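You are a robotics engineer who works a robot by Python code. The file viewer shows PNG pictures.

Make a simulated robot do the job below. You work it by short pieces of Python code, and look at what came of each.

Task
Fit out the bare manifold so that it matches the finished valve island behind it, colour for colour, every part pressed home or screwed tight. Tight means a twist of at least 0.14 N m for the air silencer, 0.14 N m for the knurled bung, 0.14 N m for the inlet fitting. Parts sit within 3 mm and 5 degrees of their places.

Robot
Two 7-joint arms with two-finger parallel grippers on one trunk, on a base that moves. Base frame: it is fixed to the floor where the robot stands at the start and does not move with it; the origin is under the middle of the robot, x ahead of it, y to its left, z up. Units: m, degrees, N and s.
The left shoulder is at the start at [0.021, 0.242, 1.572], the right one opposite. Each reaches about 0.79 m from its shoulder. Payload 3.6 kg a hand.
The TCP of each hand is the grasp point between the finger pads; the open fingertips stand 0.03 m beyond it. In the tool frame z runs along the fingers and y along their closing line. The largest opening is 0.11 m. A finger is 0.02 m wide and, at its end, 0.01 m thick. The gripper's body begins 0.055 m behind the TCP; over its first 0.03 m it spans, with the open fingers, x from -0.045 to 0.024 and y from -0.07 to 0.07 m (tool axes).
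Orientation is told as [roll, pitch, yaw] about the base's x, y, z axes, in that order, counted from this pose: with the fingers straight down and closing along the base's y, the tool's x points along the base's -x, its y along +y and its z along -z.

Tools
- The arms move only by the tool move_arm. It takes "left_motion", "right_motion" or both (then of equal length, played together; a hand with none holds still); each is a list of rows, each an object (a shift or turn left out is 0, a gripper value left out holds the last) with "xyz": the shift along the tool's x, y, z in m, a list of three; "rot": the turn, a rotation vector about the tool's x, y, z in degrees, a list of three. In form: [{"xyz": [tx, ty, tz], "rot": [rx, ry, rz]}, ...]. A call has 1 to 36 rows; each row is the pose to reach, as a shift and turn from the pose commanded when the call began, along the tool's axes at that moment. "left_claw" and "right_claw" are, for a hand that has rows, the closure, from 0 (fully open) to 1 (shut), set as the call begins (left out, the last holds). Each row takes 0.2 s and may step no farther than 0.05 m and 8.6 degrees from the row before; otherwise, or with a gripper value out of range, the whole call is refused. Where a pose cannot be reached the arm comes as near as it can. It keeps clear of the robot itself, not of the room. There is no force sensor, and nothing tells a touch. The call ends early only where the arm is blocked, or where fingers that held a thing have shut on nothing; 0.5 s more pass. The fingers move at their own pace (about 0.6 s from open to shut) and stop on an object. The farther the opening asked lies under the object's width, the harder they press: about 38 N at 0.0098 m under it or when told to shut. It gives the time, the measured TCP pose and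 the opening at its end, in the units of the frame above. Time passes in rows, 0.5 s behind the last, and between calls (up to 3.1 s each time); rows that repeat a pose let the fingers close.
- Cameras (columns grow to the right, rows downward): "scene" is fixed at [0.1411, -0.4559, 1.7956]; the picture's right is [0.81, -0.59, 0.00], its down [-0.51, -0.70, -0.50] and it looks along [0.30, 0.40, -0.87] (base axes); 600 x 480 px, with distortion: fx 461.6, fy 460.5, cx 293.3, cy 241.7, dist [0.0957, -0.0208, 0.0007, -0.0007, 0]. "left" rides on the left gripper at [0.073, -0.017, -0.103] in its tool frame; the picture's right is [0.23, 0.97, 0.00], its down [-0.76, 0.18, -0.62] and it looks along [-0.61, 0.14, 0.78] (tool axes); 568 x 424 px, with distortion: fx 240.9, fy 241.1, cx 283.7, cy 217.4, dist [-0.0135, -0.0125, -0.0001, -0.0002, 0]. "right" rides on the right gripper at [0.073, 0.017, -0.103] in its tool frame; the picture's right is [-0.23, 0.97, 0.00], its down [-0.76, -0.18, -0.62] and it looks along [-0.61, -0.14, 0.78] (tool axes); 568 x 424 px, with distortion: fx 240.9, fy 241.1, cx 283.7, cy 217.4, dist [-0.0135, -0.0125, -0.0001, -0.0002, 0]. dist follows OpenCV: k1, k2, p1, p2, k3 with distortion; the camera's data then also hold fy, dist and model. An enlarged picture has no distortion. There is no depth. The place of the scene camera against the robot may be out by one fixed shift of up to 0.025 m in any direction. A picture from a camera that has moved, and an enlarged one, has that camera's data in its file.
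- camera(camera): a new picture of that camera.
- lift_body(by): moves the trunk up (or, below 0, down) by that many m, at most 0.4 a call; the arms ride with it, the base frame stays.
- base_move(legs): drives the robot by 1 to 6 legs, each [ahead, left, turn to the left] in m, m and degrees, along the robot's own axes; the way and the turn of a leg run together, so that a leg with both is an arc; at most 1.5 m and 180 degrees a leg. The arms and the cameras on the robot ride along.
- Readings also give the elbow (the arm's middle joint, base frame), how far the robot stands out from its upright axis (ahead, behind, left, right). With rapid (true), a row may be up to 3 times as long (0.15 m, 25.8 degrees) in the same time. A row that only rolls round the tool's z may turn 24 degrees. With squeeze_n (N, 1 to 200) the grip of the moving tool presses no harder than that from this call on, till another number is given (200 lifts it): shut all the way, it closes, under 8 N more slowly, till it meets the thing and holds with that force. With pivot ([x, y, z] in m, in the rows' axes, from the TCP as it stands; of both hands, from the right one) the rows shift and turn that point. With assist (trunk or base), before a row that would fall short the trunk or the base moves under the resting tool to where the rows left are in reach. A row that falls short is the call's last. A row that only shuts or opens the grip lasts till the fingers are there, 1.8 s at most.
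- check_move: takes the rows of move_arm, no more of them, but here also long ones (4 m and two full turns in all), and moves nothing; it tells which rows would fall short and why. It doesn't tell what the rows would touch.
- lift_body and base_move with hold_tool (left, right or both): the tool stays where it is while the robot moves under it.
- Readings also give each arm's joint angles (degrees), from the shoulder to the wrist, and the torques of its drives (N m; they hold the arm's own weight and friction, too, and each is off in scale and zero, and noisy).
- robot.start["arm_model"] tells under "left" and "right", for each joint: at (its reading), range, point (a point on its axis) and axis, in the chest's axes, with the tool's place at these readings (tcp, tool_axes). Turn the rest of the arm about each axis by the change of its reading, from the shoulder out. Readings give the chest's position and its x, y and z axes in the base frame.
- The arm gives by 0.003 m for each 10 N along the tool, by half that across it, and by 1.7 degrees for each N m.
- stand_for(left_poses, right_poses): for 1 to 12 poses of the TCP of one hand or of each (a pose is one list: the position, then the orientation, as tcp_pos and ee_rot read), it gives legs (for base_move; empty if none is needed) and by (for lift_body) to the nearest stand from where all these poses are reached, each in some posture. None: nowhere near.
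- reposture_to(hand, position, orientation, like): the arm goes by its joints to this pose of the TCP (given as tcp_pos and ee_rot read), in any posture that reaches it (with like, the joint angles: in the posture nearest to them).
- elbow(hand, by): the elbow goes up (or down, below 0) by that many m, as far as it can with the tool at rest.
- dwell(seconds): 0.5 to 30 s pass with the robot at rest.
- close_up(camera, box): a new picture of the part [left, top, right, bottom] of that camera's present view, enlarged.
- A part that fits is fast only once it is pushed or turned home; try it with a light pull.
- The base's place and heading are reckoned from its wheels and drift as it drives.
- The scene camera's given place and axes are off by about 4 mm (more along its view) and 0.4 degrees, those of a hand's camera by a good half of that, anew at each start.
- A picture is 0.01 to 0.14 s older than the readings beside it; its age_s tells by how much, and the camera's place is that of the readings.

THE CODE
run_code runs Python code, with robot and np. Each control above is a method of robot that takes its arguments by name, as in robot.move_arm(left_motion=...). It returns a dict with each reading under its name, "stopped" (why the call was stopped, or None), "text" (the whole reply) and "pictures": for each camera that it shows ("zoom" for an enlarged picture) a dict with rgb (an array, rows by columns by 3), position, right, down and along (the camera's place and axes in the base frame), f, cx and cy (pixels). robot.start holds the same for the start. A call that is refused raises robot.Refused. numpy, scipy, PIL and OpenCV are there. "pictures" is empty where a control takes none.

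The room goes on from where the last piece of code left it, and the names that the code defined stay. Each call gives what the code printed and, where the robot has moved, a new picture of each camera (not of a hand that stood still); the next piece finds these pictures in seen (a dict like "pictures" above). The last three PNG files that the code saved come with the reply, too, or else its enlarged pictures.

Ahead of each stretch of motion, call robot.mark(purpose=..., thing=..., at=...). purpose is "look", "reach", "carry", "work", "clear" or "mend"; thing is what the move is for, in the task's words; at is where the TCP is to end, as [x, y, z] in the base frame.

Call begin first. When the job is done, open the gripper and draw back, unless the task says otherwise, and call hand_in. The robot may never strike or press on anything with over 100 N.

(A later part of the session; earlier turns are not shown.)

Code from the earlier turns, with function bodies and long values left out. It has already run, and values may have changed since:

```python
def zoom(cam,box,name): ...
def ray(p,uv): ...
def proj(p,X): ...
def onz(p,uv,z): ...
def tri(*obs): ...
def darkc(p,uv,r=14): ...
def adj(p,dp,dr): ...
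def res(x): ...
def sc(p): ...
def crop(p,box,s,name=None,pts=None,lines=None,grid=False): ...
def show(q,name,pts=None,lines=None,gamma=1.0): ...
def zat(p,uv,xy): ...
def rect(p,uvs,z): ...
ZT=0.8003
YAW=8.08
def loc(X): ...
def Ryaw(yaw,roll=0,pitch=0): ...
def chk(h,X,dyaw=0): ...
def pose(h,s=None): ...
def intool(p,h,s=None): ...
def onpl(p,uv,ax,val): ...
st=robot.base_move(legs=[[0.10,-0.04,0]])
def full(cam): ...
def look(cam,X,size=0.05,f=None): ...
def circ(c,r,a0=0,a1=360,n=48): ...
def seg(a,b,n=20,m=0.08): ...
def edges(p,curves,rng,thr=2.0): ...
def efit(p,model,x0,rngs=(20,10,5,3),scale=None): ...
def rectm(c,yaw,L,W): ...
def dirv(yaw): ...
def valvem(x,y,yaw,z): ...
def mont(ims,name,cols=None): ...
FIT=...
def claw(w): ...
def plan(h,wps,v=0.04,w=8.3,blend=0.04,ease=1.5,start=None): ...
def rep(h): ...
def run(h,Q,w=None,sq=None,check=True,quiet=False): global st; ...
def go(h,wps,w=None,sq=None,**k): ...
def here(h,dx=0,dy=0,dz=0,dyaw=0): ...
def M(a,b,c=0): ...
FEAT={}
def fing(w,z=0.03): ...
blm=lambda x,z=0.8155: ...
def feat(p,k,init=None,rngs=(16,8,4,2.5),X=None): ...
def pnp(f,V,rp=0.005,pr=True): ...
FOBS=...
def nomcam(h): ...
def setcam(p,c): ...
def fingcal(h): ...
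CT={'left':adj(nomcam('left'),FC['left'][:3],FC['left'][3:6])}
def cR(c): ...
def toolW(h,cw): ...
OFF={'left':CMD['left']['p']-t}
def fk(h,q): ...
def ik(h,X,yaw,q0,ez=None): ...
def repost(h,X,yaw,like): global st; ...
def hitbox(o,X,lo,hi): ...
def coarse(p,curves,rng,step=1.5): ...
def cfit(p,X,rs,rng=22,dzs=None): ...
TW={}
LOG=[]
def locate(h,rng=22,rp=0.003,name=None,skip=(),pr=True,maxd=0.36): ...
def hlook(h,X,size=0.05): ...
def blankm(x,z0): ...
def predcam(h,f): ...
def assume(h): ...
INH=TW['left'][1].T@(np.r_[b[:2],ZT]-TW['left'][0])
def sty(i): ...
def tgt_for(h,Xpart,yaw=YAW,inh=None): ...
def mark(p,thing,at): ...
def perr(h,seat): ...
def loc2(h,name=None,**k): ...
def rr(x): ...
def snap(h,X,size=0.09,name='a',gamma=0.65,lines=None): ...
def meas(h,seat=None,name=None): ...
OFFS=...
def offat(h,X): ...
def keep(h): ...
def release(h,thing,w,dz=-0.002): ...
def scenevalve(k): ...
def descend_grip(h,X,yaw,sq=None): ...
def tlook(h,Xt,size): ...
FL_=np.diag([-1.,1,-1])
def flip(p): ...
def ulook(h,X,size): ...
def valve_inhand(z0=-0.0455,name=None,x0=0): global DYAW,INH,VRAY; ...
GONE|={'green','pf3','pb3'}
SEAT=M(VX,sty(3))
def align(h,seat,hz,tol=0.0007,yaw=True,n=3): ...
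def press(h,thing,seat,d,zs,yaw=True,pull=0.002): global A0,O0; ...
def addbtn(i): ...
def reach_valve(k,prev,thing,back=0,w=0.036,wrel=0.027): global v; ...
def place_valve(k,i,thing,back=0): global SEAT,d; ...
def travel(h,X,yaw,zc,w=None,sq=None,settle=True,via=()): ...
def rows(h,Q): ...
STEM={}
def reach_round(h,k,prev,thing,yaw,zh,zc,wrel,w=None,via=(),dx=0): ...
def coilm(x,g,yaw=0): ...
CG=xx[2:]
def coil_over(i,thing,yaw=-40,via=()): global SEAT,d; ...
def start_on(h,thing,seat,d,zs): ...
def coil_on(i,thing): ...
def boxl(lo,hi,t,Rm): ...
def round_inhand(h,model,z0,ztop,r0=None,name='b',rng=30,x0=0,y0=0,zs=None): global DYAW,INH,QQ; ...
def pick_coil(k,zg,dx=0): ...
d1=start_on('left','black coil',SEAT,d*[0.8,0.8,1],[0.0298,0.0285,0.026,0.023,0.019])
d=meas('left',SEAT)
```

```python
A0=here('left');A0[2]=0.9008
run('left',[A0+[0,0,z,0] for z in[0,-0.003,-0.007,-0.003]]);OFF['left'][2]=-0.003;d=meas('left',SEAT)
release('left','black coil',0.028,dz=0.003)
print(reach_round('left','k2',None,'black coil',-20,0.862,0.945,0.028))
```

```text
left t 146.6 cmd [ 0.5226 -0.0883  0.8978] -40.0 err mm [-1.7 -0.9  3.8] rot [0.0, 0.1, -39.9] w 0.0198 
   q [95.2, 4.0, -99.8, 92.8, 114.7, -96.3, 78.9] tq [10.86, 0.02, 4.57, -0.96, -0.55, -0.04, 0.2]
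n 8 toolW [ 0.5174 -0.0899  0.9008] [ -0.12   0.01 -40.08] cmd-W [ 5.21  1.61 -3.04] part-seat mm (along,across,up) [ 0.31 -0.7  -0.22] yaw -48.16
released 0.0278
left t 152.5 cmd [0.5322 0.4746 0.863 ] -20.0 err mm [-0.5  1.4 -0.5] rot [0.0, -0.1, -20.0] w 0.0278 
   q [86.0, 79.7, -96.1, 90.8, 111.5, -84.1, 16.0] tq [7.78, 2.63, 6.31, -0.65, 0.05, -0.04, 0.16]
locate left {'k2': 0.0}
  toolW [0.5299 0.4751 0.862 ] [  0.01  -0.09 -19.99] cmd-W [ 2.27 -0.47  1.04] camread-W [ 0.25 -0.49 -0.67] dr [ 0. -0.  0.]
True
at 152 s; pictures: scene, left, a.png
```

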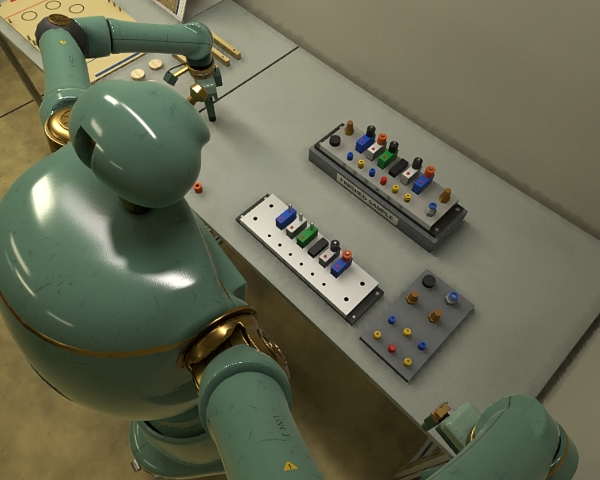

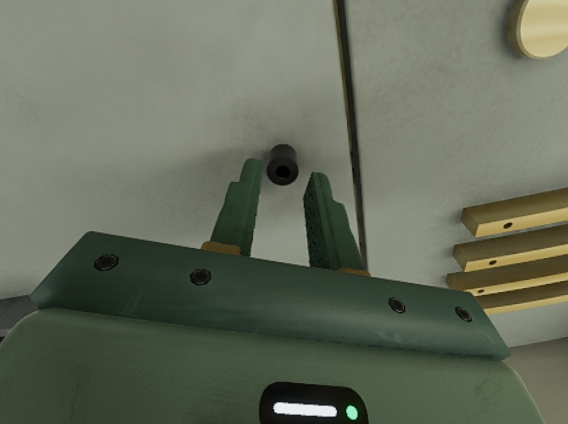

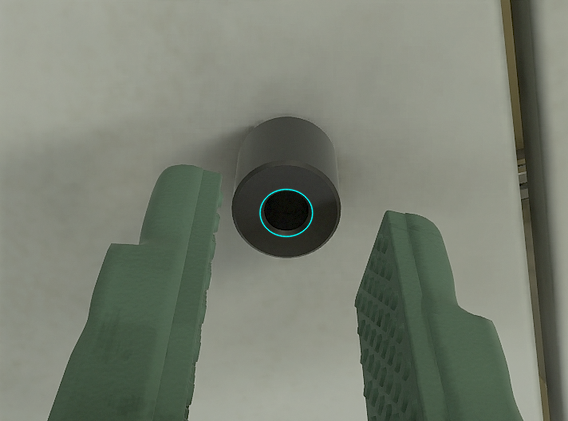

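```python
pick_coil('k2',0.037)
coil_over(3,'black coil')
assert len(LOG[-1]['V'])>=4
d=align('left',SEAT,0.030,tol=0.003,yaw=False,n=1)
d1=start_on('left','black coil',SEAT,d*[0.85,0.85,1],[0.0298,0.0285,0.026,0.023,0.019])
d2=start_on('left','black coil',SEAT,d1*[0.6,0.6,1],[0.015,0.009,0.005,0.003])
```

```text
in hand [  0.51  -1.16 -62.18] q 0.95 at z0 [ 0.29 -1.22] -61.7
left t 154.3 cmd [0.5324 0.4733 0.8381] -20.0 err mm [ 2.3 -0.6 -1.3] rot [0.0, -0.1, -20.0] w 0.0197 
   q [82.9, 77.8, -96.8, 89.0, 109.4, -79.5, 14.6] tq [8.23, 2.69, 6.26, -0.59, 0.02, -0.03, 0.18]
in hand [ -0.99  -0.03 -37.87] q 0.93 at z0 [-1.45 -0.2 ] -37.0
left t 158.6 cmd [ 0.5118 -0.0188  0.9321] -40.0 err mm [-0.6 -1.2  0.7] rot [-0.2, 0.0, -40.1] w 0.0197 
   q [99.8, 17.2, -99.1, 107.7, 117.5, -97.4, 80.2] tq [12.12, -0.04, 6.61, -0.36, -0.03, 0.03, 0.17]
in hand [ -1.05  -0.08 -37.62] q 0.88 at z0 [-0.96 -0.14] -37.9
n 13 toolW [ 0.5076 -0.0206  0.9324] [ -0.38  -0.04 -40.26] cmd-W [ 4.11  1.8  -0.23] part-seat mm (along,across,up) [-0.61 -0.73 32.43] yaw -48.34
part-seat mm (along,across,up) [-0.61 -0.73 32.43] yaw -48.34
n 13 toolW [ 0.5087 -0.0196  0.9187] [ -0.52   0.12 -40.23] cmd-W [3.52 1.52 0.01] part-seat mm (along,across,up) [ 0.39  0.1  18.76] yaw -48.31
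n 12 toolW [ 0.5086 -0.0203  0.9031] [ -0.39   0.07 -40.23] cmd-W [ 3.39  2.1  -0.13] part-seat mm (along,across,up) [ 0.29 -0.52  3.14] yaw -48.31
at 161 s; pictures: scene, left, b.png, a.png
```

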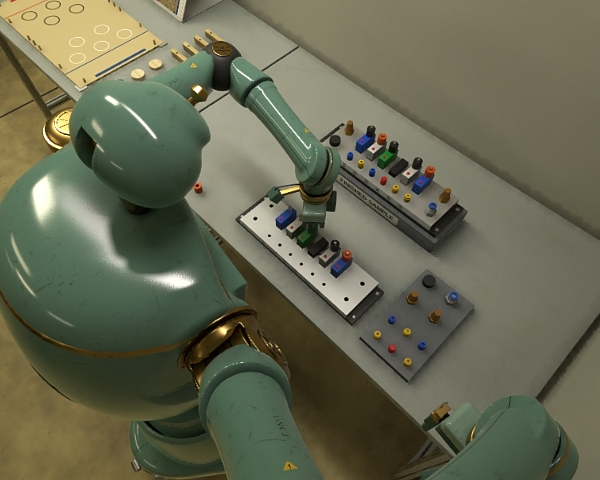

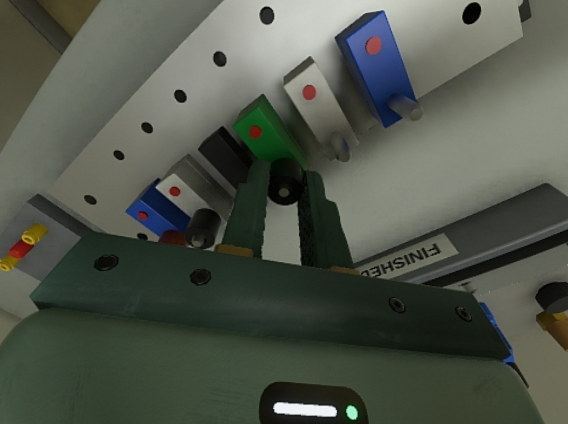

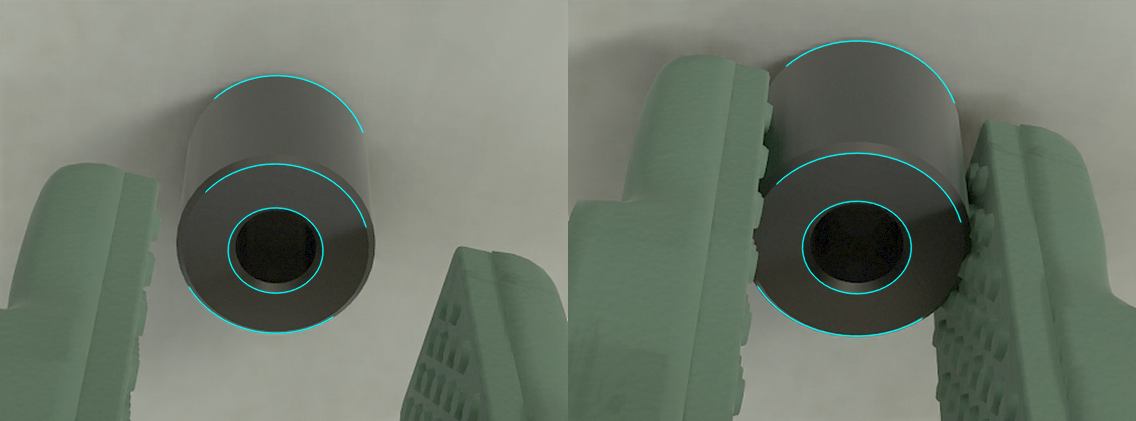

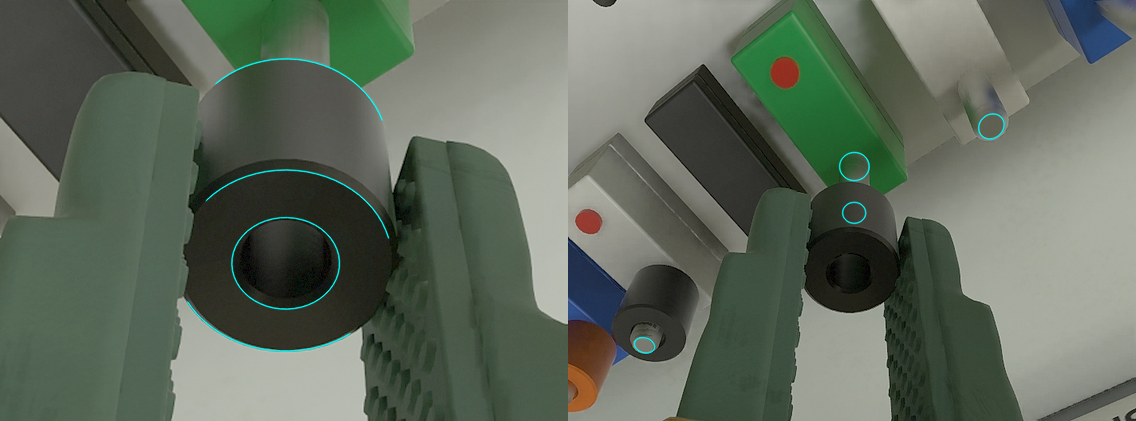

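```python
release('left','black coil',0.028,dz=0);meas('left')
def coilcheck(i,name='a',yaw=-40):
    S_=STEM[i]-[0,0,0.027];p=hlook('left',STEM[i]-[0,0,0.012],0.02);xx,q=efit(p,lambda x:coilm(x,CG,yaw)[1:],S_,(14,8,4,3,2));print('coil-seat',((xx-S_)*1e3).round(2),q);return show(p,name,lines=coilm(xx,CG,yaw),gamma=0.6)
coilcheck(3)
```

```text
released 0.0285
n 12 toolW [ 0.5096 -0.0206  0.9028] [ -0.44   0.16 -40.22] cmd-W [2.32 2.39 0.15] 
coil-seat [ 0.37 -0.28 -0.33] 0.71
at 162 s; pictures: scene, left, a.png
```

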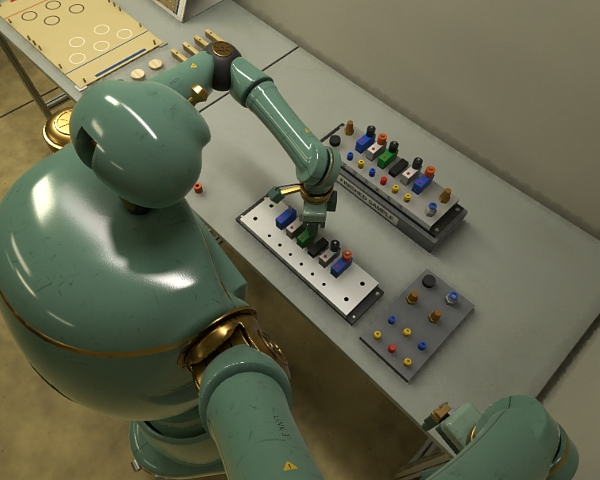

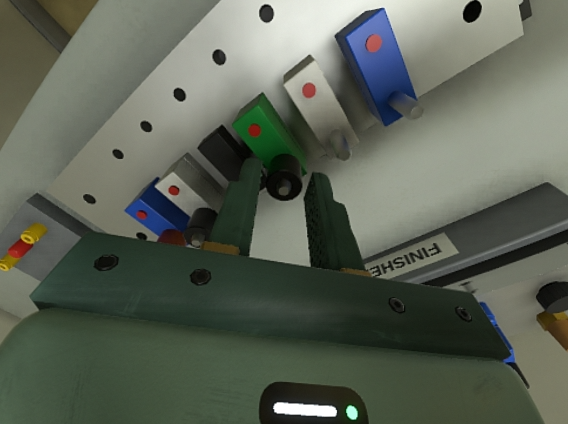

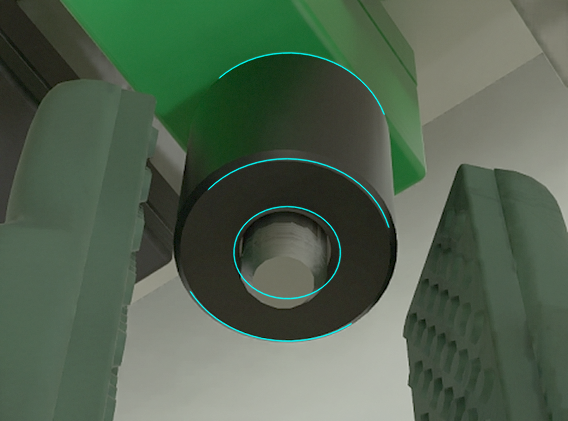

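```python
mark('work','black coil',here('left'))
run('left',[here('left',dx=-0.0003,dy=0.0003,dz=-0.002)],w=0.0,quiet=True);meas('left');z0=TW['left'][0][2];i1=coilcheck(3,None)
run('left',[here('left',dz=z) for z in[-0.003,-0.007,-0.007,-0.003]]);OFF['left'][2]=-0.003;meas('left');print('sank',z0-TW['left'][0][2]);i2=coilcheck(3,None);mont([i1,i2],'b')
release('left','black coil',0.028,dz=0.003)
def trycheck(h,Q):
    print(len(Q),robot.check_move(**{h+'_motion':rows(h,Q)[0]})['text'])
a=here('left');X=FEAT['o1'][0]+[0.003,0.001,0]
for yaw in[-40]:
  for zh in[0.86,0.85,0.838]:
    trycheck('left',plan('left',[[a[0],a[1],0.945,a[3]],[0.47,0.15,0.945,yaw],[0.42,0.25,0.875,yaw],[X[0],X[1],zh,yaw]],blend=0.028))
```

```text
n 12 toolW [ 0.5094 -0.0205  0.9024] [ -0.44   0.06 -40.22] cmd-W [ 2.24  2.57 -1.43] 
coil-seat [ 0.52  0.13 -0.25] 0.69
left t 163.7 cmd [ 0.5117 -0.0179  0.8979] -40.0 err mm [ 1.6 -1.6  4.8] rot [-0.2, -0.3, -40.0] w 0.0194 
   q [95.2, 17.2, -99.8, 106.4, 112.1, -96.2, 79.3] tq [7.9, -0.32, 3.03, -0.28, 0.48, 0.07, 0.12]
n 12 toolW [ 0.5092 -0.0201  0.9022] [ -0.36  -0.29 -40.16] cmd-W [ 2.44  2.23 -4.26] 
sank 0.00016406891831310944
coil-seat [ 0.46  0.31 -0.41] 0.96
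released 0.0284
12 every row is in reach
12 every row is in reach
12 every row is in reach
at 164 s; pictures: scene, b.png
```

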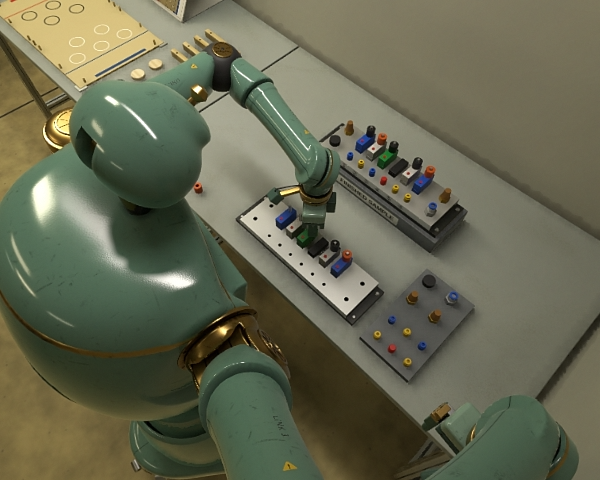

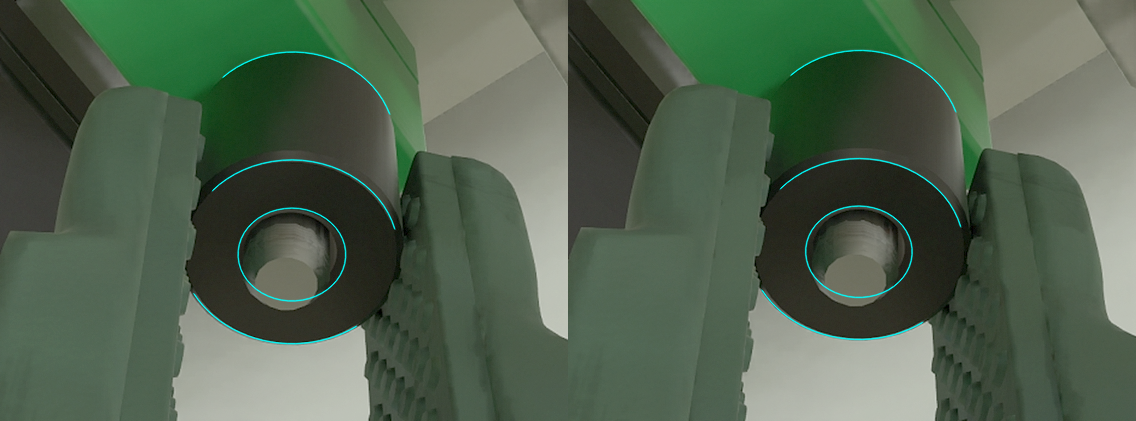

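```python
a=here('left')
for k,i,vias in[('o1',2,[[0.47,0.15,0.945,-40],[0.42,0.25,0.875,-40]]),('k1',1,[[0.47,0.25,0.945,-40],[0.41,0.42,0.885,-40]])]:
    X=FEAT[k][0]+[0.003,0.001,0];S_=STEM[i]
    Q=plan('left',[[a[0],a[1],0.945,a[3]]]+vias+[[X[0],X[1],0.86,-40],[X[0],X[1],0.837,-40],[X[0],X[1],0.86,-40]]+vias[::-1]+[[S_[0],S_[1],0.96,-40],[S_[0],S_[1],0.89,-40]],blend=0.02)
    trycheck('left',Q);q=np.array(st['left_joint angles']);out=[]
    for j,r_ in enumerate(Q):
        q,c=ik('left',r_[:3],r_[3],q)
        if j%3==0:print(r_[:3],q.round(),round(c,2))
```

```text
22 every row is in reach
[ 0.5117 -0.0179  0.9141] [ 97.  17. -99. 107. 114. -97.  80.] 0.0
[0.4888 0.0743 0.945 ] [101.  36. -99. 123. 117. -99.  78.] 0.0
[0.4543 0.1815 0.923 ] [  97.   59. -101.  136.  111.  -99.   68.] 0.0
[0.3961 0.265  0.8678] [  87.   80. -106.  142.   92.  -89.   51.] 0.0
[0.4185 0.2481 0.8769] [  90.   75. -105.  139.   97.  -91.   54.] 0.0
[0.4654 0.1588 0.9384] [ 101.   54. -101.  133.  114.  -99.   70.] 0.0
[0.4949 0.0463 0.9567] [ 104.   30. -100.  120.  120.  -98.   79.] 0.0
[0.502  0.0167 0.89  ] [  95.   23. -102.  113.  109.  -94.   79.] 0.0
28 every row is in reach
[ 0.5117 -0.0179  0.9142] [ 97.  17. -99. 107. 114. -97.  80.] 0.0
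[0.4969 0.0767 0.945 ] [101.  36. -99. 122. 118. -99.  77.] 0.0
[0.4787 0.1943 0.945 ] [ 100.   60.  -99.  131.  117. -101.   63.] 0.0
[0.4501 0.3065 0.9251] [ 97.  83. -99. 132. 112. -98.  40.] 0.0
[0.412  0.4125 0.8868] [  94.   99. -104.  125.  105.  -87.   13.] 0.0
[0.4097 0.4172 0.8842] [  94.  100. -105.  125.  104.  -87.   12.] 0.0
[0.4482 0.3117 0.9232] [  98.   84. -101.  132.  111.  -97.   39.] 0.0
[0.4768 0.2002 0.9488] [ 103.   61. -101.  132.  117. -100.   61.] 0.0
[0.4928 0.0826 0.9577] [ 105.   37. -100.  123.  120.  -98.   76.] 0.0
[0.497  0.0522 0.89  ] [  95.   30. -103.  117.  108.  -94.   77.] 0.0
at 164 s; pictures: scene
```

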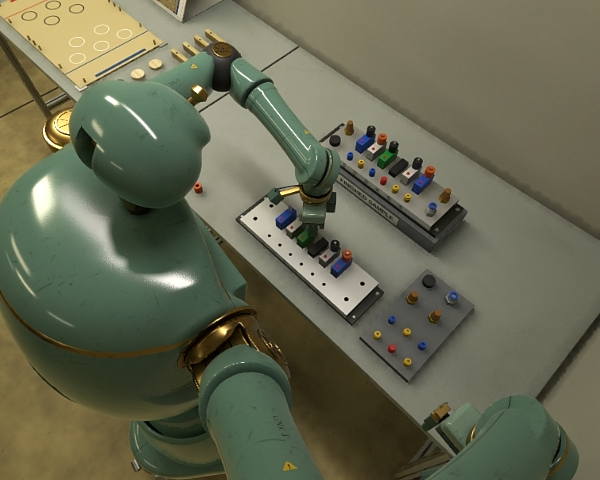

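```python
X=FEAT['o1'][0].copy();o=np.array([0.003,0.001,0.0003]);H_=np.r_[X[:2],0.858]+0.008*dirv(-40)+o
mark('reach','orange coil',[X[0],X[1],0.837])
Q=plan('left',[[a[0],a[1],0.945,a[3]],[0.47,0.15,0.945,-40],[0.415,0.252,0.878,-40],[*H_,-40]],blend=0.025,ease=2.5)
run('left',Q);OFF['left']=o;loc2('left');snap('left',X,0.08,lines=[circ(X,0.005)]);print(st['chest position'])
```

```text
left t 167.4 cmd [0.3767 0.276  0.8583] -40.0 err mm [-0.  -1.7  1.5] rot [-0.3, 0.1, -40.0] w 0.0284 
   q [82.9, 83.9, -105.6, 143.5, 88.1, -87.1, 49.4] tq [4.59, 1.69, 4.25, 1.38, 0.02, 0.02, 0.15]
locate left {'o1': 0.0}
  toolW [0.3739 0.2748 0.8581] [ -0.3    0.08 -40.02] cmd-W [2.82 1.19 0.18] camread-W [ 1.48 -0.99  1.  ] dr [-0. -0. -0.]
[0.1592, -0.041, 1.172]
at 167 s; pictures: scene, left, a.png
```

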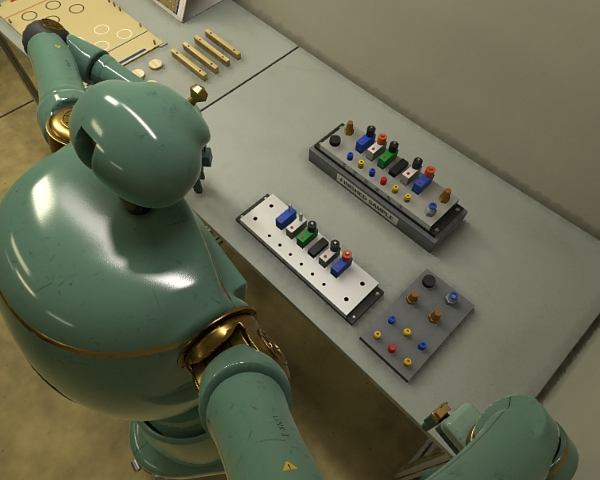

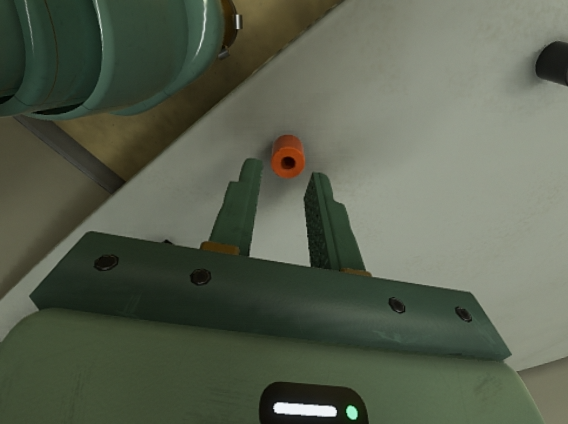

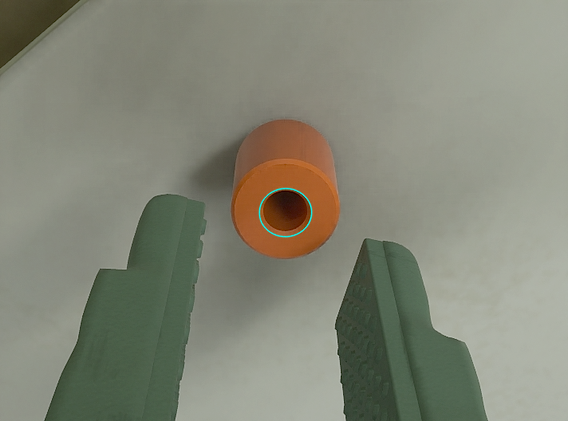

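```python
h='left';cm=lambda x:coilm(x,CG)
i1=round_inhand(h,cm,ZT-TW[h][0][2],0.022,name=None,x0=-0.008);assert QQ>0.6
X=TW[h][0]+TW[h][1]@INH;X[2]=(X[2]+ZT)/2+0.037;tg=np.r_[X+OFF[h],-40];a=here(h)
run(h,[a+(tg-a)*s for s in[0.2,0.55,0.87,1]],quiet=True);run(h,[here(h)],w=0.0);GONE.add('o1')
i2=round_inhand(h,cm,-0.037,0.022,name=None);mont([i1,i2],'b');assert QQ>0.6 and 0.017<st['left_width']<0.0215
def coil_fit(i,thing,vias,yaw=-40):
    global SEAT,d
    h='left';SEAT=STEM[i]-[0,0,0.027];X=SEAT-Ryaw(yaw)@INH;mark('carry',thing,X);o=offat(h,X);tg=X+o+[0,0,0.031]
    Q=plan(h,vias+[[tg[0],tg[1],0.96,yaw],[tg[0],tg[1],tg[2]+0.004,yaw]],blend=0.025);run(h,np.vstack([Q,[*tg[:2],tg[2]+0.0012,yaw],[*tg,yaw]]));OFF[h]=o
    round_inhand(h,cm,-INH[2],0.022,name=None,x0=-INH[0]);d=meas(h,SEAT);assert len(LOG[-1]['V'])>=4 and QQ>0.6
    d=align(h,SEAT,0.030,tol=0.003,yaw=False,n=1)
    d1=start_on(h,thing,SEAT,d*[0.85,0.85,1],[0.0298,0.0285,0.026,0.023,0.019])
    A=here(h,-d1[0]*0.6,-d1[1]*0.6,-d1[2]);run(h,[A+[0,0,z,0] for z in[0.015,0.009,0.003,-0.002,-0.006]]);OFF[h][2]-=0.006;d=meas(h,SEAT);assert d[2]<0.0004
    release(h,thing,0.028,dz=-OFF[h][2]);OFF[h][2]=0;meas(h);coilcheck(i,'a',yaw)
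coil_fit(2,'orange coil',[here(h,dx=0.004,dy=-0.003,dz=0.015),[0.42,0.25,0.88,-40],[0.47,0.15,0.955,-40]])
```

```text
in hand [ -7.78   0.31 -58.86] q 0.97 at z0 [-8.23  0.25] -57.8
left t 169.0 cmd [0.3707 0.2811 0.837 ] -40.0 err mm [ 0.1 -1.4  1.3] rot [-0.3, 0.2, -40.0] w 0.0192 
   q [79.4, 83.7, -107.4, 141.8, 82.2, -83.0, 48.0] tq [4.79, 2.1, 4.22, 1.63, 0.08, -0.04, 0.15]
in hand [  0.44  -0.03 -37.2 ] q 0.91 at z0 [ 0.35 -0.06] -37.0
left t 172.1 cmd [0.5047 0.0184 0.931 ] -40.0 err mm [ 0.1 -1.   0.2] rot [0.0, -0.1, -40.0] w 0.0192 
   q [99.1, 24.4, -99.3, 113.9, 115.9, -97.8, 79.7] tq [11.74, 0.25, 6.4, -0.43, -0.07, 0.02, 0.17]
in hand [  0.34  -0.06 -36.9 ] q 0.88 at z0 [0.59 0.04] -37.2
n 13 toolW [0.5016 0.0179 0.9306] [ -0.27  -0.11 -40.13] cmd-W [3.11 0.44 0.36] part-seat mm (along,across,up) [-0.12  0.78 31.4 ] yaw -48.21
part-seat mm (along,across,up) [-0.12  0.78 31.4 ] yaw -48.21
n 13 toolW [0.5018 0.0165 0.9183] [ -0.19  -0.17 -40.13] cmd-W [3.14 1.28 0.31] part-seat mm (along,across,up) [-0.1  -0.71 19.05] yaw -48.21
left t 174.8 cmd [0.5049 0.0182 0.8935] -40.0 err mm [ 1.9 -0.6  6.1] rot [0.1, -0.1, -40.0] w 0.0192 
   q [94.2, 23.7, -99.9, 112.1, 110.6, -97.0, 79.1] tq [7.63, -1.25, 3.55, -0.43, -0.22, 0.57, 0.12]
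n 11 toolW [0.5016 0.0164 0.8989] [ -0.01  -0.13 -40.13] cmd-W [ 3.29  1.77 -5.39] part-seat mm (along,across,up) [-0.19 -0.65 -0.3 ] yaw -48.21
released 0.0282
n 11 toolW [0.5013 0.0166 0.8983] [ -0.03  -0.02 -40.14] cmd-W [3.64 1.59 0.61] 
coil-seat [-0.04 -0.53 -0.37] 0.97
at 176 s; pictures: scene, left, b.png, a.png
```

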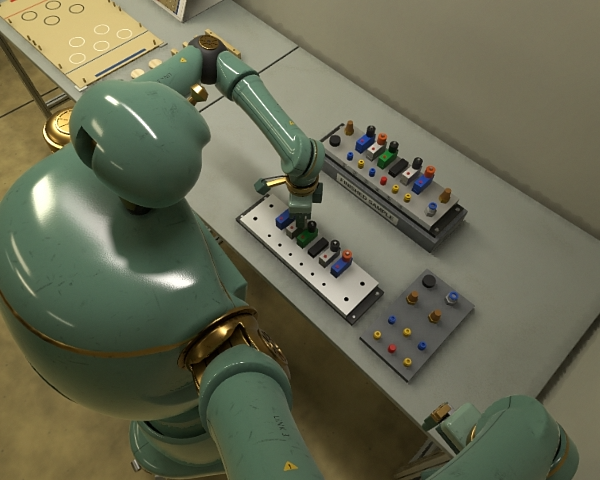

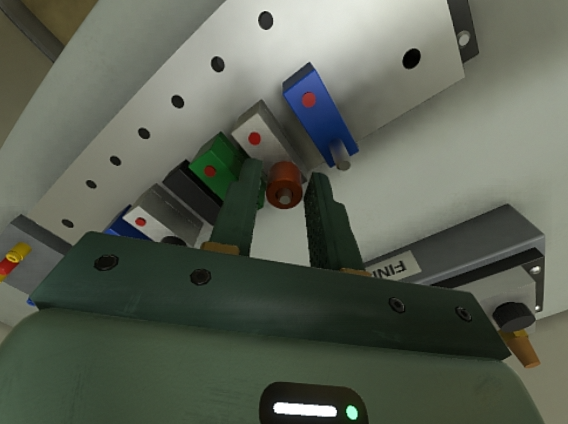

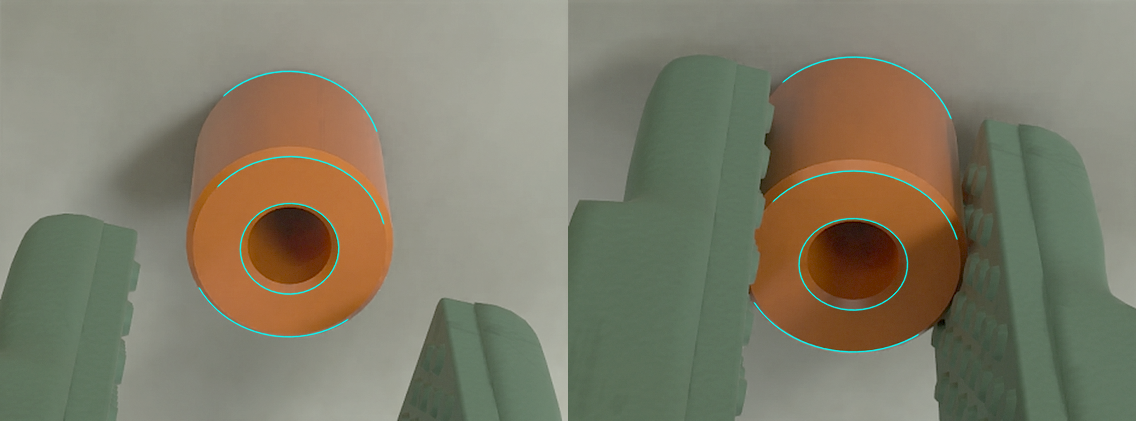

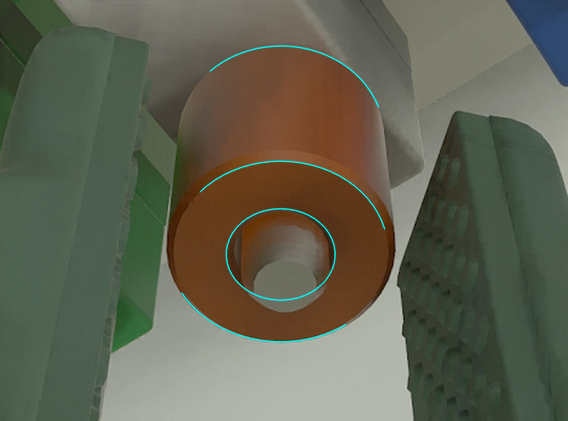

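```python
X=FEAT['k1'][0].copy();o=np.array([0.002,0.001,0.0003]);H_=np.r_[X[:2],0.861]+o;a=here('left')
mark('reach','black coil',[X[0],X[1],0.837])
Q=plan('left',[[a[0],a[1],0.95,a[3]],[0.47,0.25,0.94,-35],[H_[0]+0.005,H_[1]-0.008,0.885,-25],[*H_,-25]],blend=0.025,ease=2.5)
run('left',Q);OFF['left']=o;loc2('left');snap('left',X,0.08,lines=[circ(X,0.005)])
```

```text
left t 179.2 cmd [0.3882 0.4434 0.8613] -25.0 err mm [-0.5 -0.3  0.7] rot [0.0, -0.1, -25.3] w 0.0282 
   q [91.2, 104.1, -107.6, 122.5, 100.1, -79.7, 18.0] tq [2.83, 1.13, 5.61, 0.34, -0.08, -0.02, 0.19]
locate left {'k1': 0.0}
  toolW [0.3855 0.4448 0.8603] [  0.05  -0.13 -25.32] cmd-W [ 2.73 -1.39  0.96] camread-W [ 0.43 -0.69  0.9 ] dr [0. 0. 0.]
at 179 s; pictures: scene, left, a.png
```

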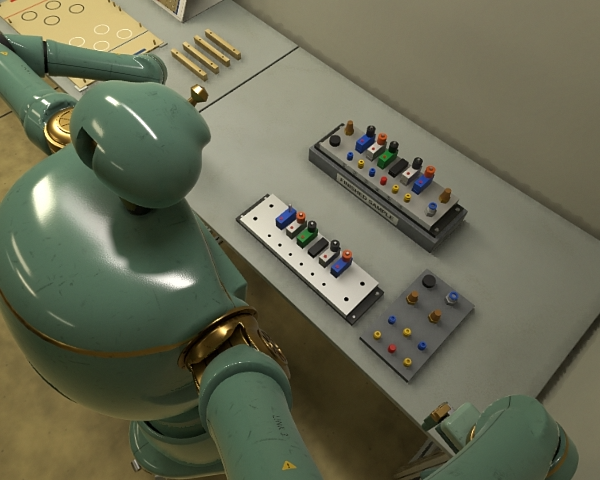

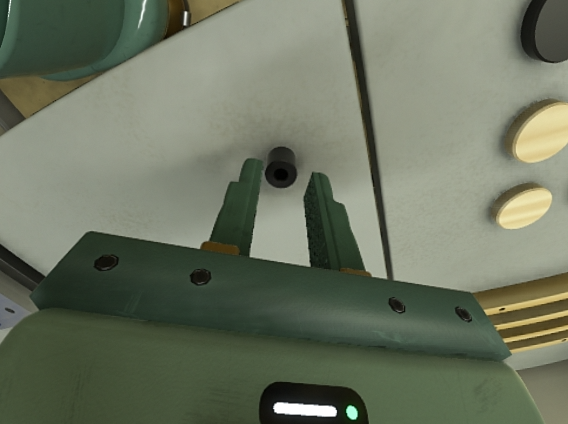

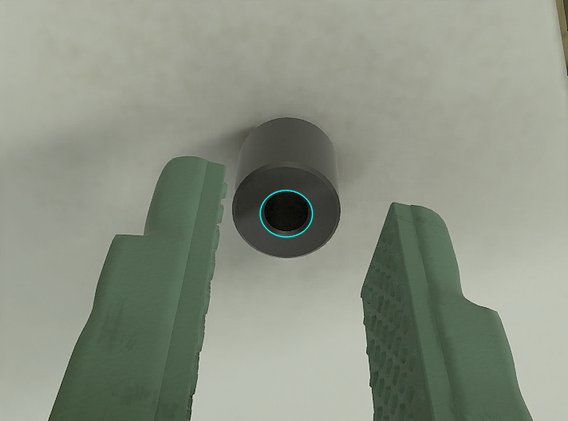

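```python
pick_coil('k1',0.037)
coil_fit(1,'black coil',[here('left',dz=0.035),[0.47,0.25,0.945,-35]])
```

```text
in hand [  1.94  -1.83 -60.72] q 0.9 at z0 [ 1.53 -1.89] -60.0
left t 181.0 cmd [0.3893 0.4409 0.8379] -25.0 err mm [-1.5 -0.3 -0. ] rot [0.1, -0.1, -24.8] w 0.0197 
   q [89.3, 101.5, -110.5, 120.8, 95.8, -74.2, 18.5] tq [3.06, 1.37, 5.56, 0.2, 0.03, -0.04, 0.14]
in hand [  0.03  -0.04 -37.44] q 0.93 at z0 [-0.16 -0.04] -37.0
left t 184.4 cmd [0.5003 0.0535 0.9301] -40.0 err mm [-1.6 -0.9 -1.6] rot [-0.1, -0.1, -40.0] w 0.0197 
   q [98.1, 31.2, -98.5, 118.7, 115.0, -98.8, 78.3] tq [11.57, 0.36, 6.27, -0.1, 0.07, -0.02, 0.18]
in hand [ -0.05  -0.08 -37.17] q 0.93 at z0 [ 0.06 -0.14] -37.4
n 12 toolW [0.4962 0.0519 0.9297] [ -0.41  -0.15 -40.07] cmd-W [4.09 1.67 0.48] part-seat mm (along,across,up) [-1.06 -0.49 30.17] yaw -48.15
part-seat mm (along,across,up) [-1.06 -0.49 30.17] yaw -48.15
n 11 toolW [0.4977 0.0525 0.9192] [ -0.5   -0.12 -40.06] cmd-W [ 3.4   1.58 -0.27] part-seat mm (along,across,up) [ 0.49 -0.1  19.75] yaw -48.14
left t 187.0 cmd [0.5008 0.0541 0.8932] -40.0 err mm [-0.5 -0.7  6.1] rot [0.0, -0.3, -40.0] w 0.0197 
   q [93.9, 30.9, -99.9, 117.1, 109.3, -96.8, 76.9] tq [6.84, 0.27, 2.5, -0.12, 0.24, 0.24, 0.17]
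n 10 toolW [0.4971 0.0526 0.8993] [ -0.22  -0.34 -40.08] cmd-W [ 3.72  1.53 -6.06] part-seat mm (along,across,up) [ 0.11  0.07 -0.21] yaw -48.16
released 0.0276
n 10 toolW [0.4982 0.0531 0.8998] [ -0.26   0.02 -40.13] cmd-W [ 2.64  1.   -0.57] 
coil-seat [ 0.19  0.06 -0.39] 0.97
at 188 s; pictures: scene, left, b.png, a.png
```

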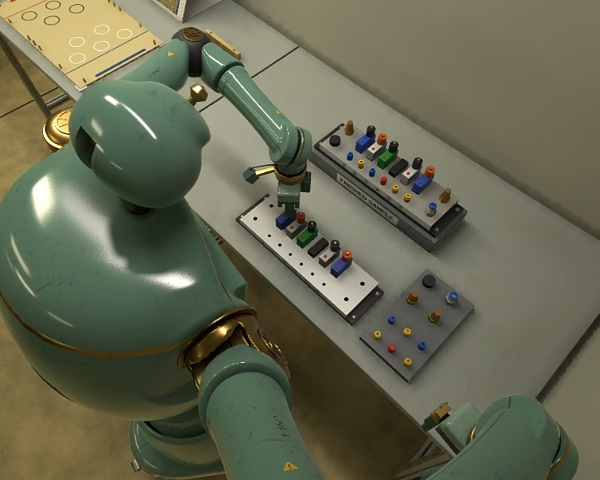

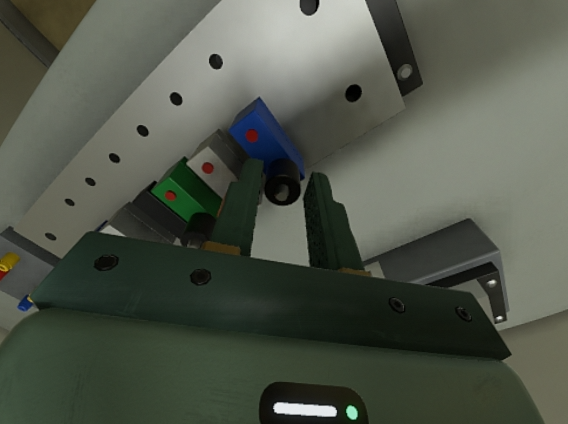

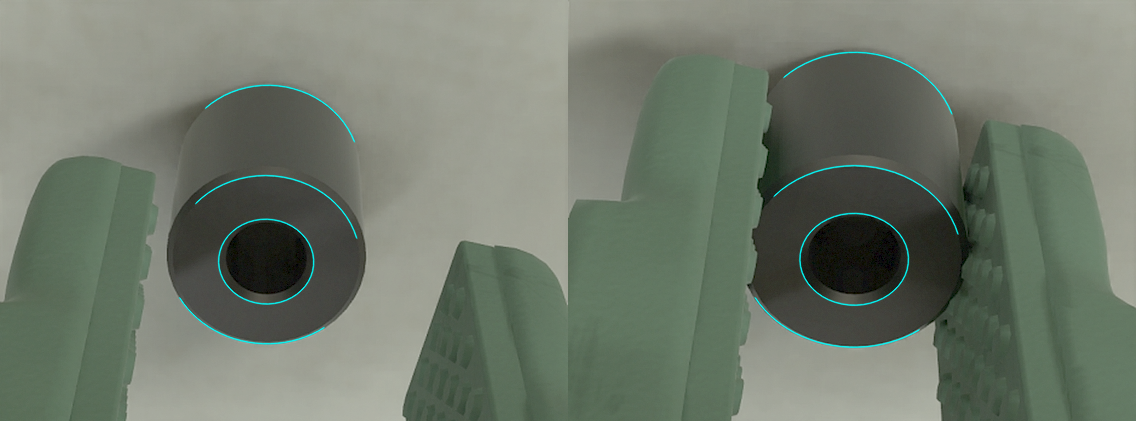

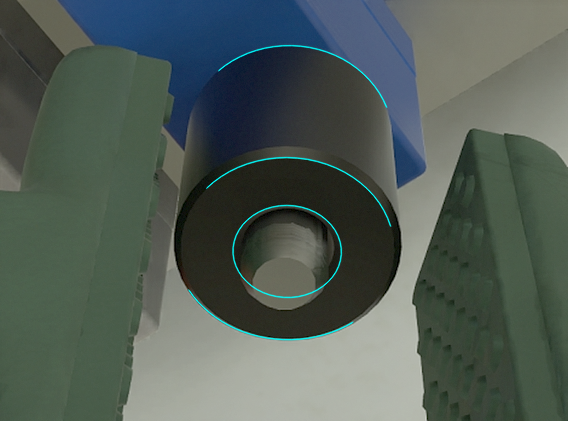

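```python
mark('clear','black coil',[0.46,0.35,0.96]);a=here('left')
go('left',[[a[0],a[1],0.96,a[3]],[0.46,0.35,0.96,-25]],blend=0.028)
f=full('right');CT['right']=nomcam('right')
g1=tlook('right',np.array([0,-0.055,0.025]),0.04);g2=tlook('right',np.array([0,0.055,0.025]),0.04)
G1=crop(g1,[160,70,410,330],3);G2=crop(g2,[160,70,410,330],3)
mont([show(G1,None,gamma=0.5),show(G2,None,gamma=0.5)],'a')
qa=np.array(st['right_joint angles'])
for B in[[0.50,-0.33,0.97]]:
  for ez in[1.15,1.2]:
    qb,c=ik('right',np.array(B),8,np.array([95,57,-101,120,109,-94,84.]),ez);print(qa,qb.round(),c)
    print(np.array([fk('right',qa+(qb-qa)*t)[0] for t in np.linspace(0,1,9)]).round(3).tolist())
print(st['right_tcp_pos'],st['right_ee_rot'])
```

```text
left t 190.4 cmd [0.46 0.35 0.96] -25.0 err mm [ 0.  -0.1 -0.4] rot [-0.2, -0.2, -24.9] w 0.0276 
   q [101.6, 87.7, -96.8, 127.2, 120.3, -104.3, 47.4] tq [5.75, -0.54, 6.16, -0.54, 0.08, -0.02, 0.19]
[ 26.9 141.8 -42.  125.2 146.3 -64.9  12.6] [  89.   67.  -81.  126.  124. -113.   88.] 0.0005804554258408388
[[0.372, -0.538, 1.06], [0.365, -0.527, 1.031], [0.367, -0.509, 1.003], [0.378, -0.484, 0.979], [0.396, -0.455, 0.961], [0.418, -0.424, 0.951], [0.444, -0.393, 0.949], [0.471, -0.361, 0.955], [0.5, -0.33, 0.97]]
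[ 26.9 141.8 -42.  125.2 146.3 -64.9  12.6] [ 114.   66. -109.  126.  121.  -98.   81.] 0.0003650902381810589
[[0.372, -0.538, 1.06], [0.362, -0.53, 1.028], [0.366, -0.509, 0.994], [0.381, -0.477, 0.967], [0.402, -0.44, 0.949], [0.426, -0.403, 0.941], [0.45, -0.37, 0.943], [0.475, -0.345, 0.952], [0.5, -0.33, 0.97]]
[0.3724, -0.5349, 1.0604] [-0.1, 0.0, -0.1]
at 190 s; pictures: scene, left, a.png
```

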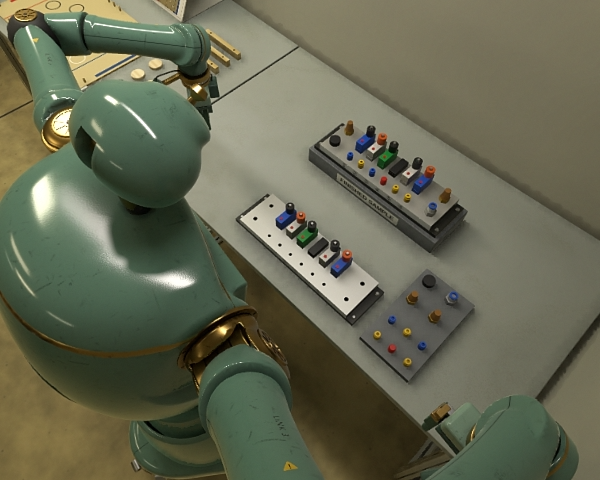

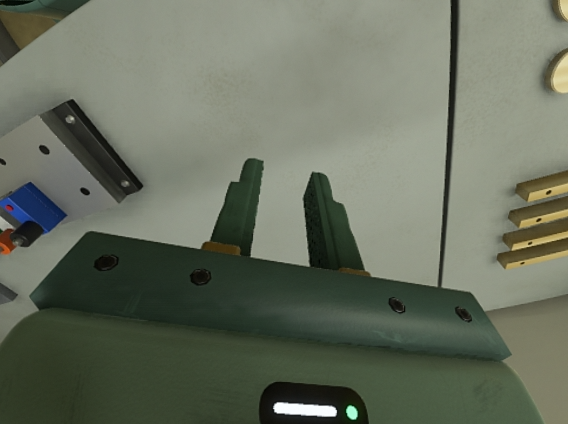

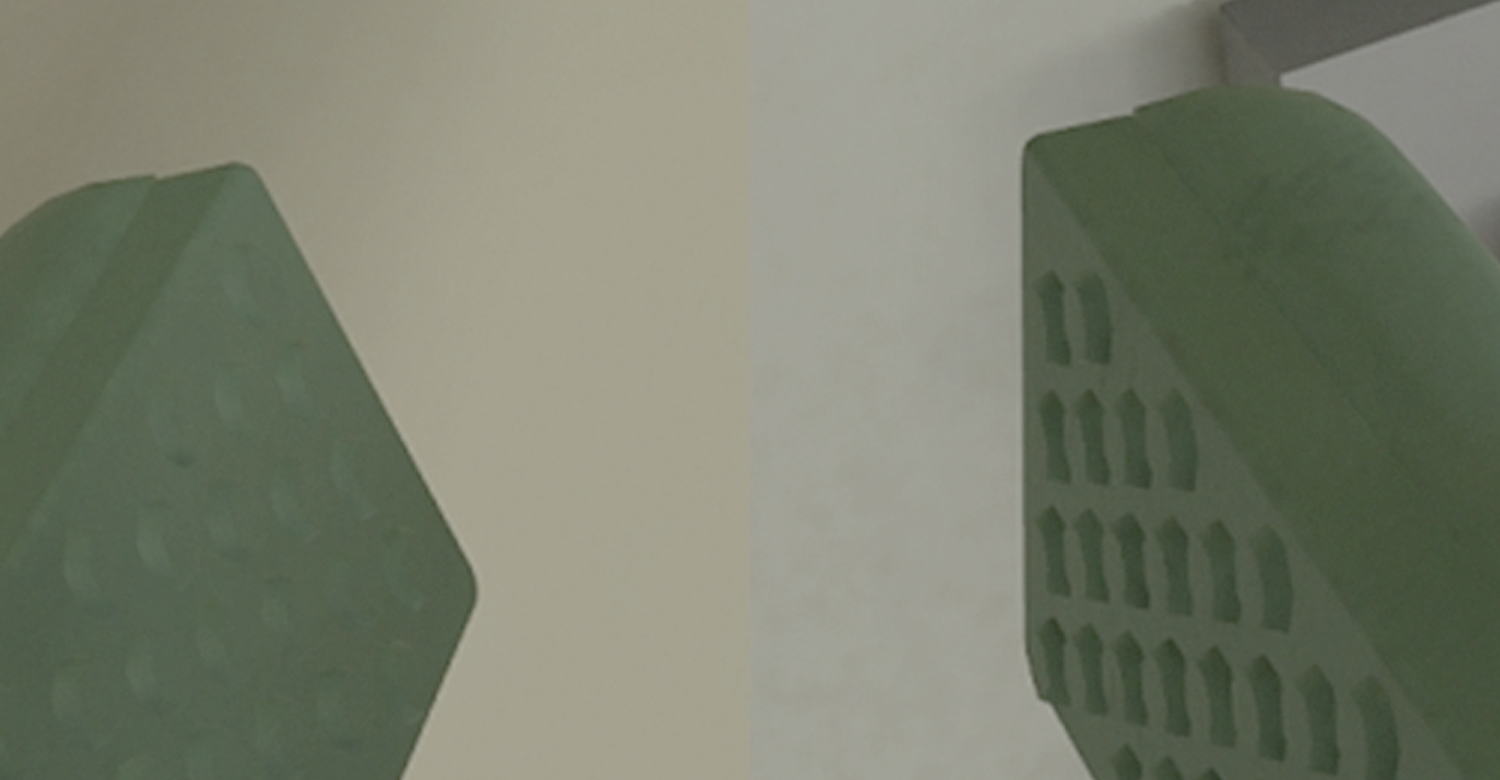

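```python
def unc(u):return (160+u[0]/3,70+u[1]/3)
FOBS['right']=[(g1,unc((251,158)),1,-1,0.11),(g1,unc((482,591)),-1,-1,0.11),(g2,unc((272,138)),1,1,0.11),(g2,unc((275,662)),-1,1,0.11)]
p=look('scene',[0.56,-0.32,0.83],0.28);SCR={'silA':[0.5893,-0.2785],'silB':[0.5977,-0.3379],'inlet':[0.6569,-0.3294],'bung':[0.6492,-0.2703]}
show(p,'b',pts=[[*f,0.8339] for f in FIT.values()]+[[*SCR['silA'],0.854],[*SCR['silB'],0.854],[*SCR['inlet'],0.848],[*SCR['bung'],0.8318]])
X=np.array([*FIT['b1'],0.875]);mark('reach','blue push-in fitting',X-[0,0,0.024])
qb,c=ik('right',np.array([0.51,-0.31,0.965]),8,np.array([95,57,-101,120,109,-94,84.]),1.16)
repost('right',[0.51,-0.31,0.965],YAW,qb)
OFFS['right']=[(np.array([0.52,-0.3]),np.array([0.004,0.0005,0.0005]))];OFF['right']=OFFS['right'][0][1].copy();tg=X+OFF['right']
go('right',[[tg[0],tg[1],0.91,YAW],[*tg,YAW]],w=0.026,v=0.025,ease=2.5)
full('right');g3=tlook('right',np.array([0,0,0.025]),0.04);G3=crop(g3,[60,40,510,380],2.5);show(G3,'a',gamma=0.55)
```

```text
None
right t 193.2 cmd [ 0.51  -0.31   0.965] 8.1 err mm [1.  1.4 1.4] rot [-0.1, 0.0, 7.8] w 0.1101 
   q [94.0, 62.9, -86.8, 124.0, 122.6, -109.7, 88.6] tq [9.73, 1.05, 4.15, 0.33, -0.25, -0.17, -0.28]
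right t 195.0 cmd [ 0.5251 -0.2873  0.8755] 8.1 err mm [-0.9 -1.3 -0.6] rot [0.0, 0.1, 8.2] w 0.026 
   q [83.2, 56.2, -90.7, 117.5, 105.5, -98.2, 84.0] tq [10.47, 1.35, 4.19, 0.91, -0.29, -0.19, -0.31]
at 195 s; pictures: scene, right, b.png, a.png
```

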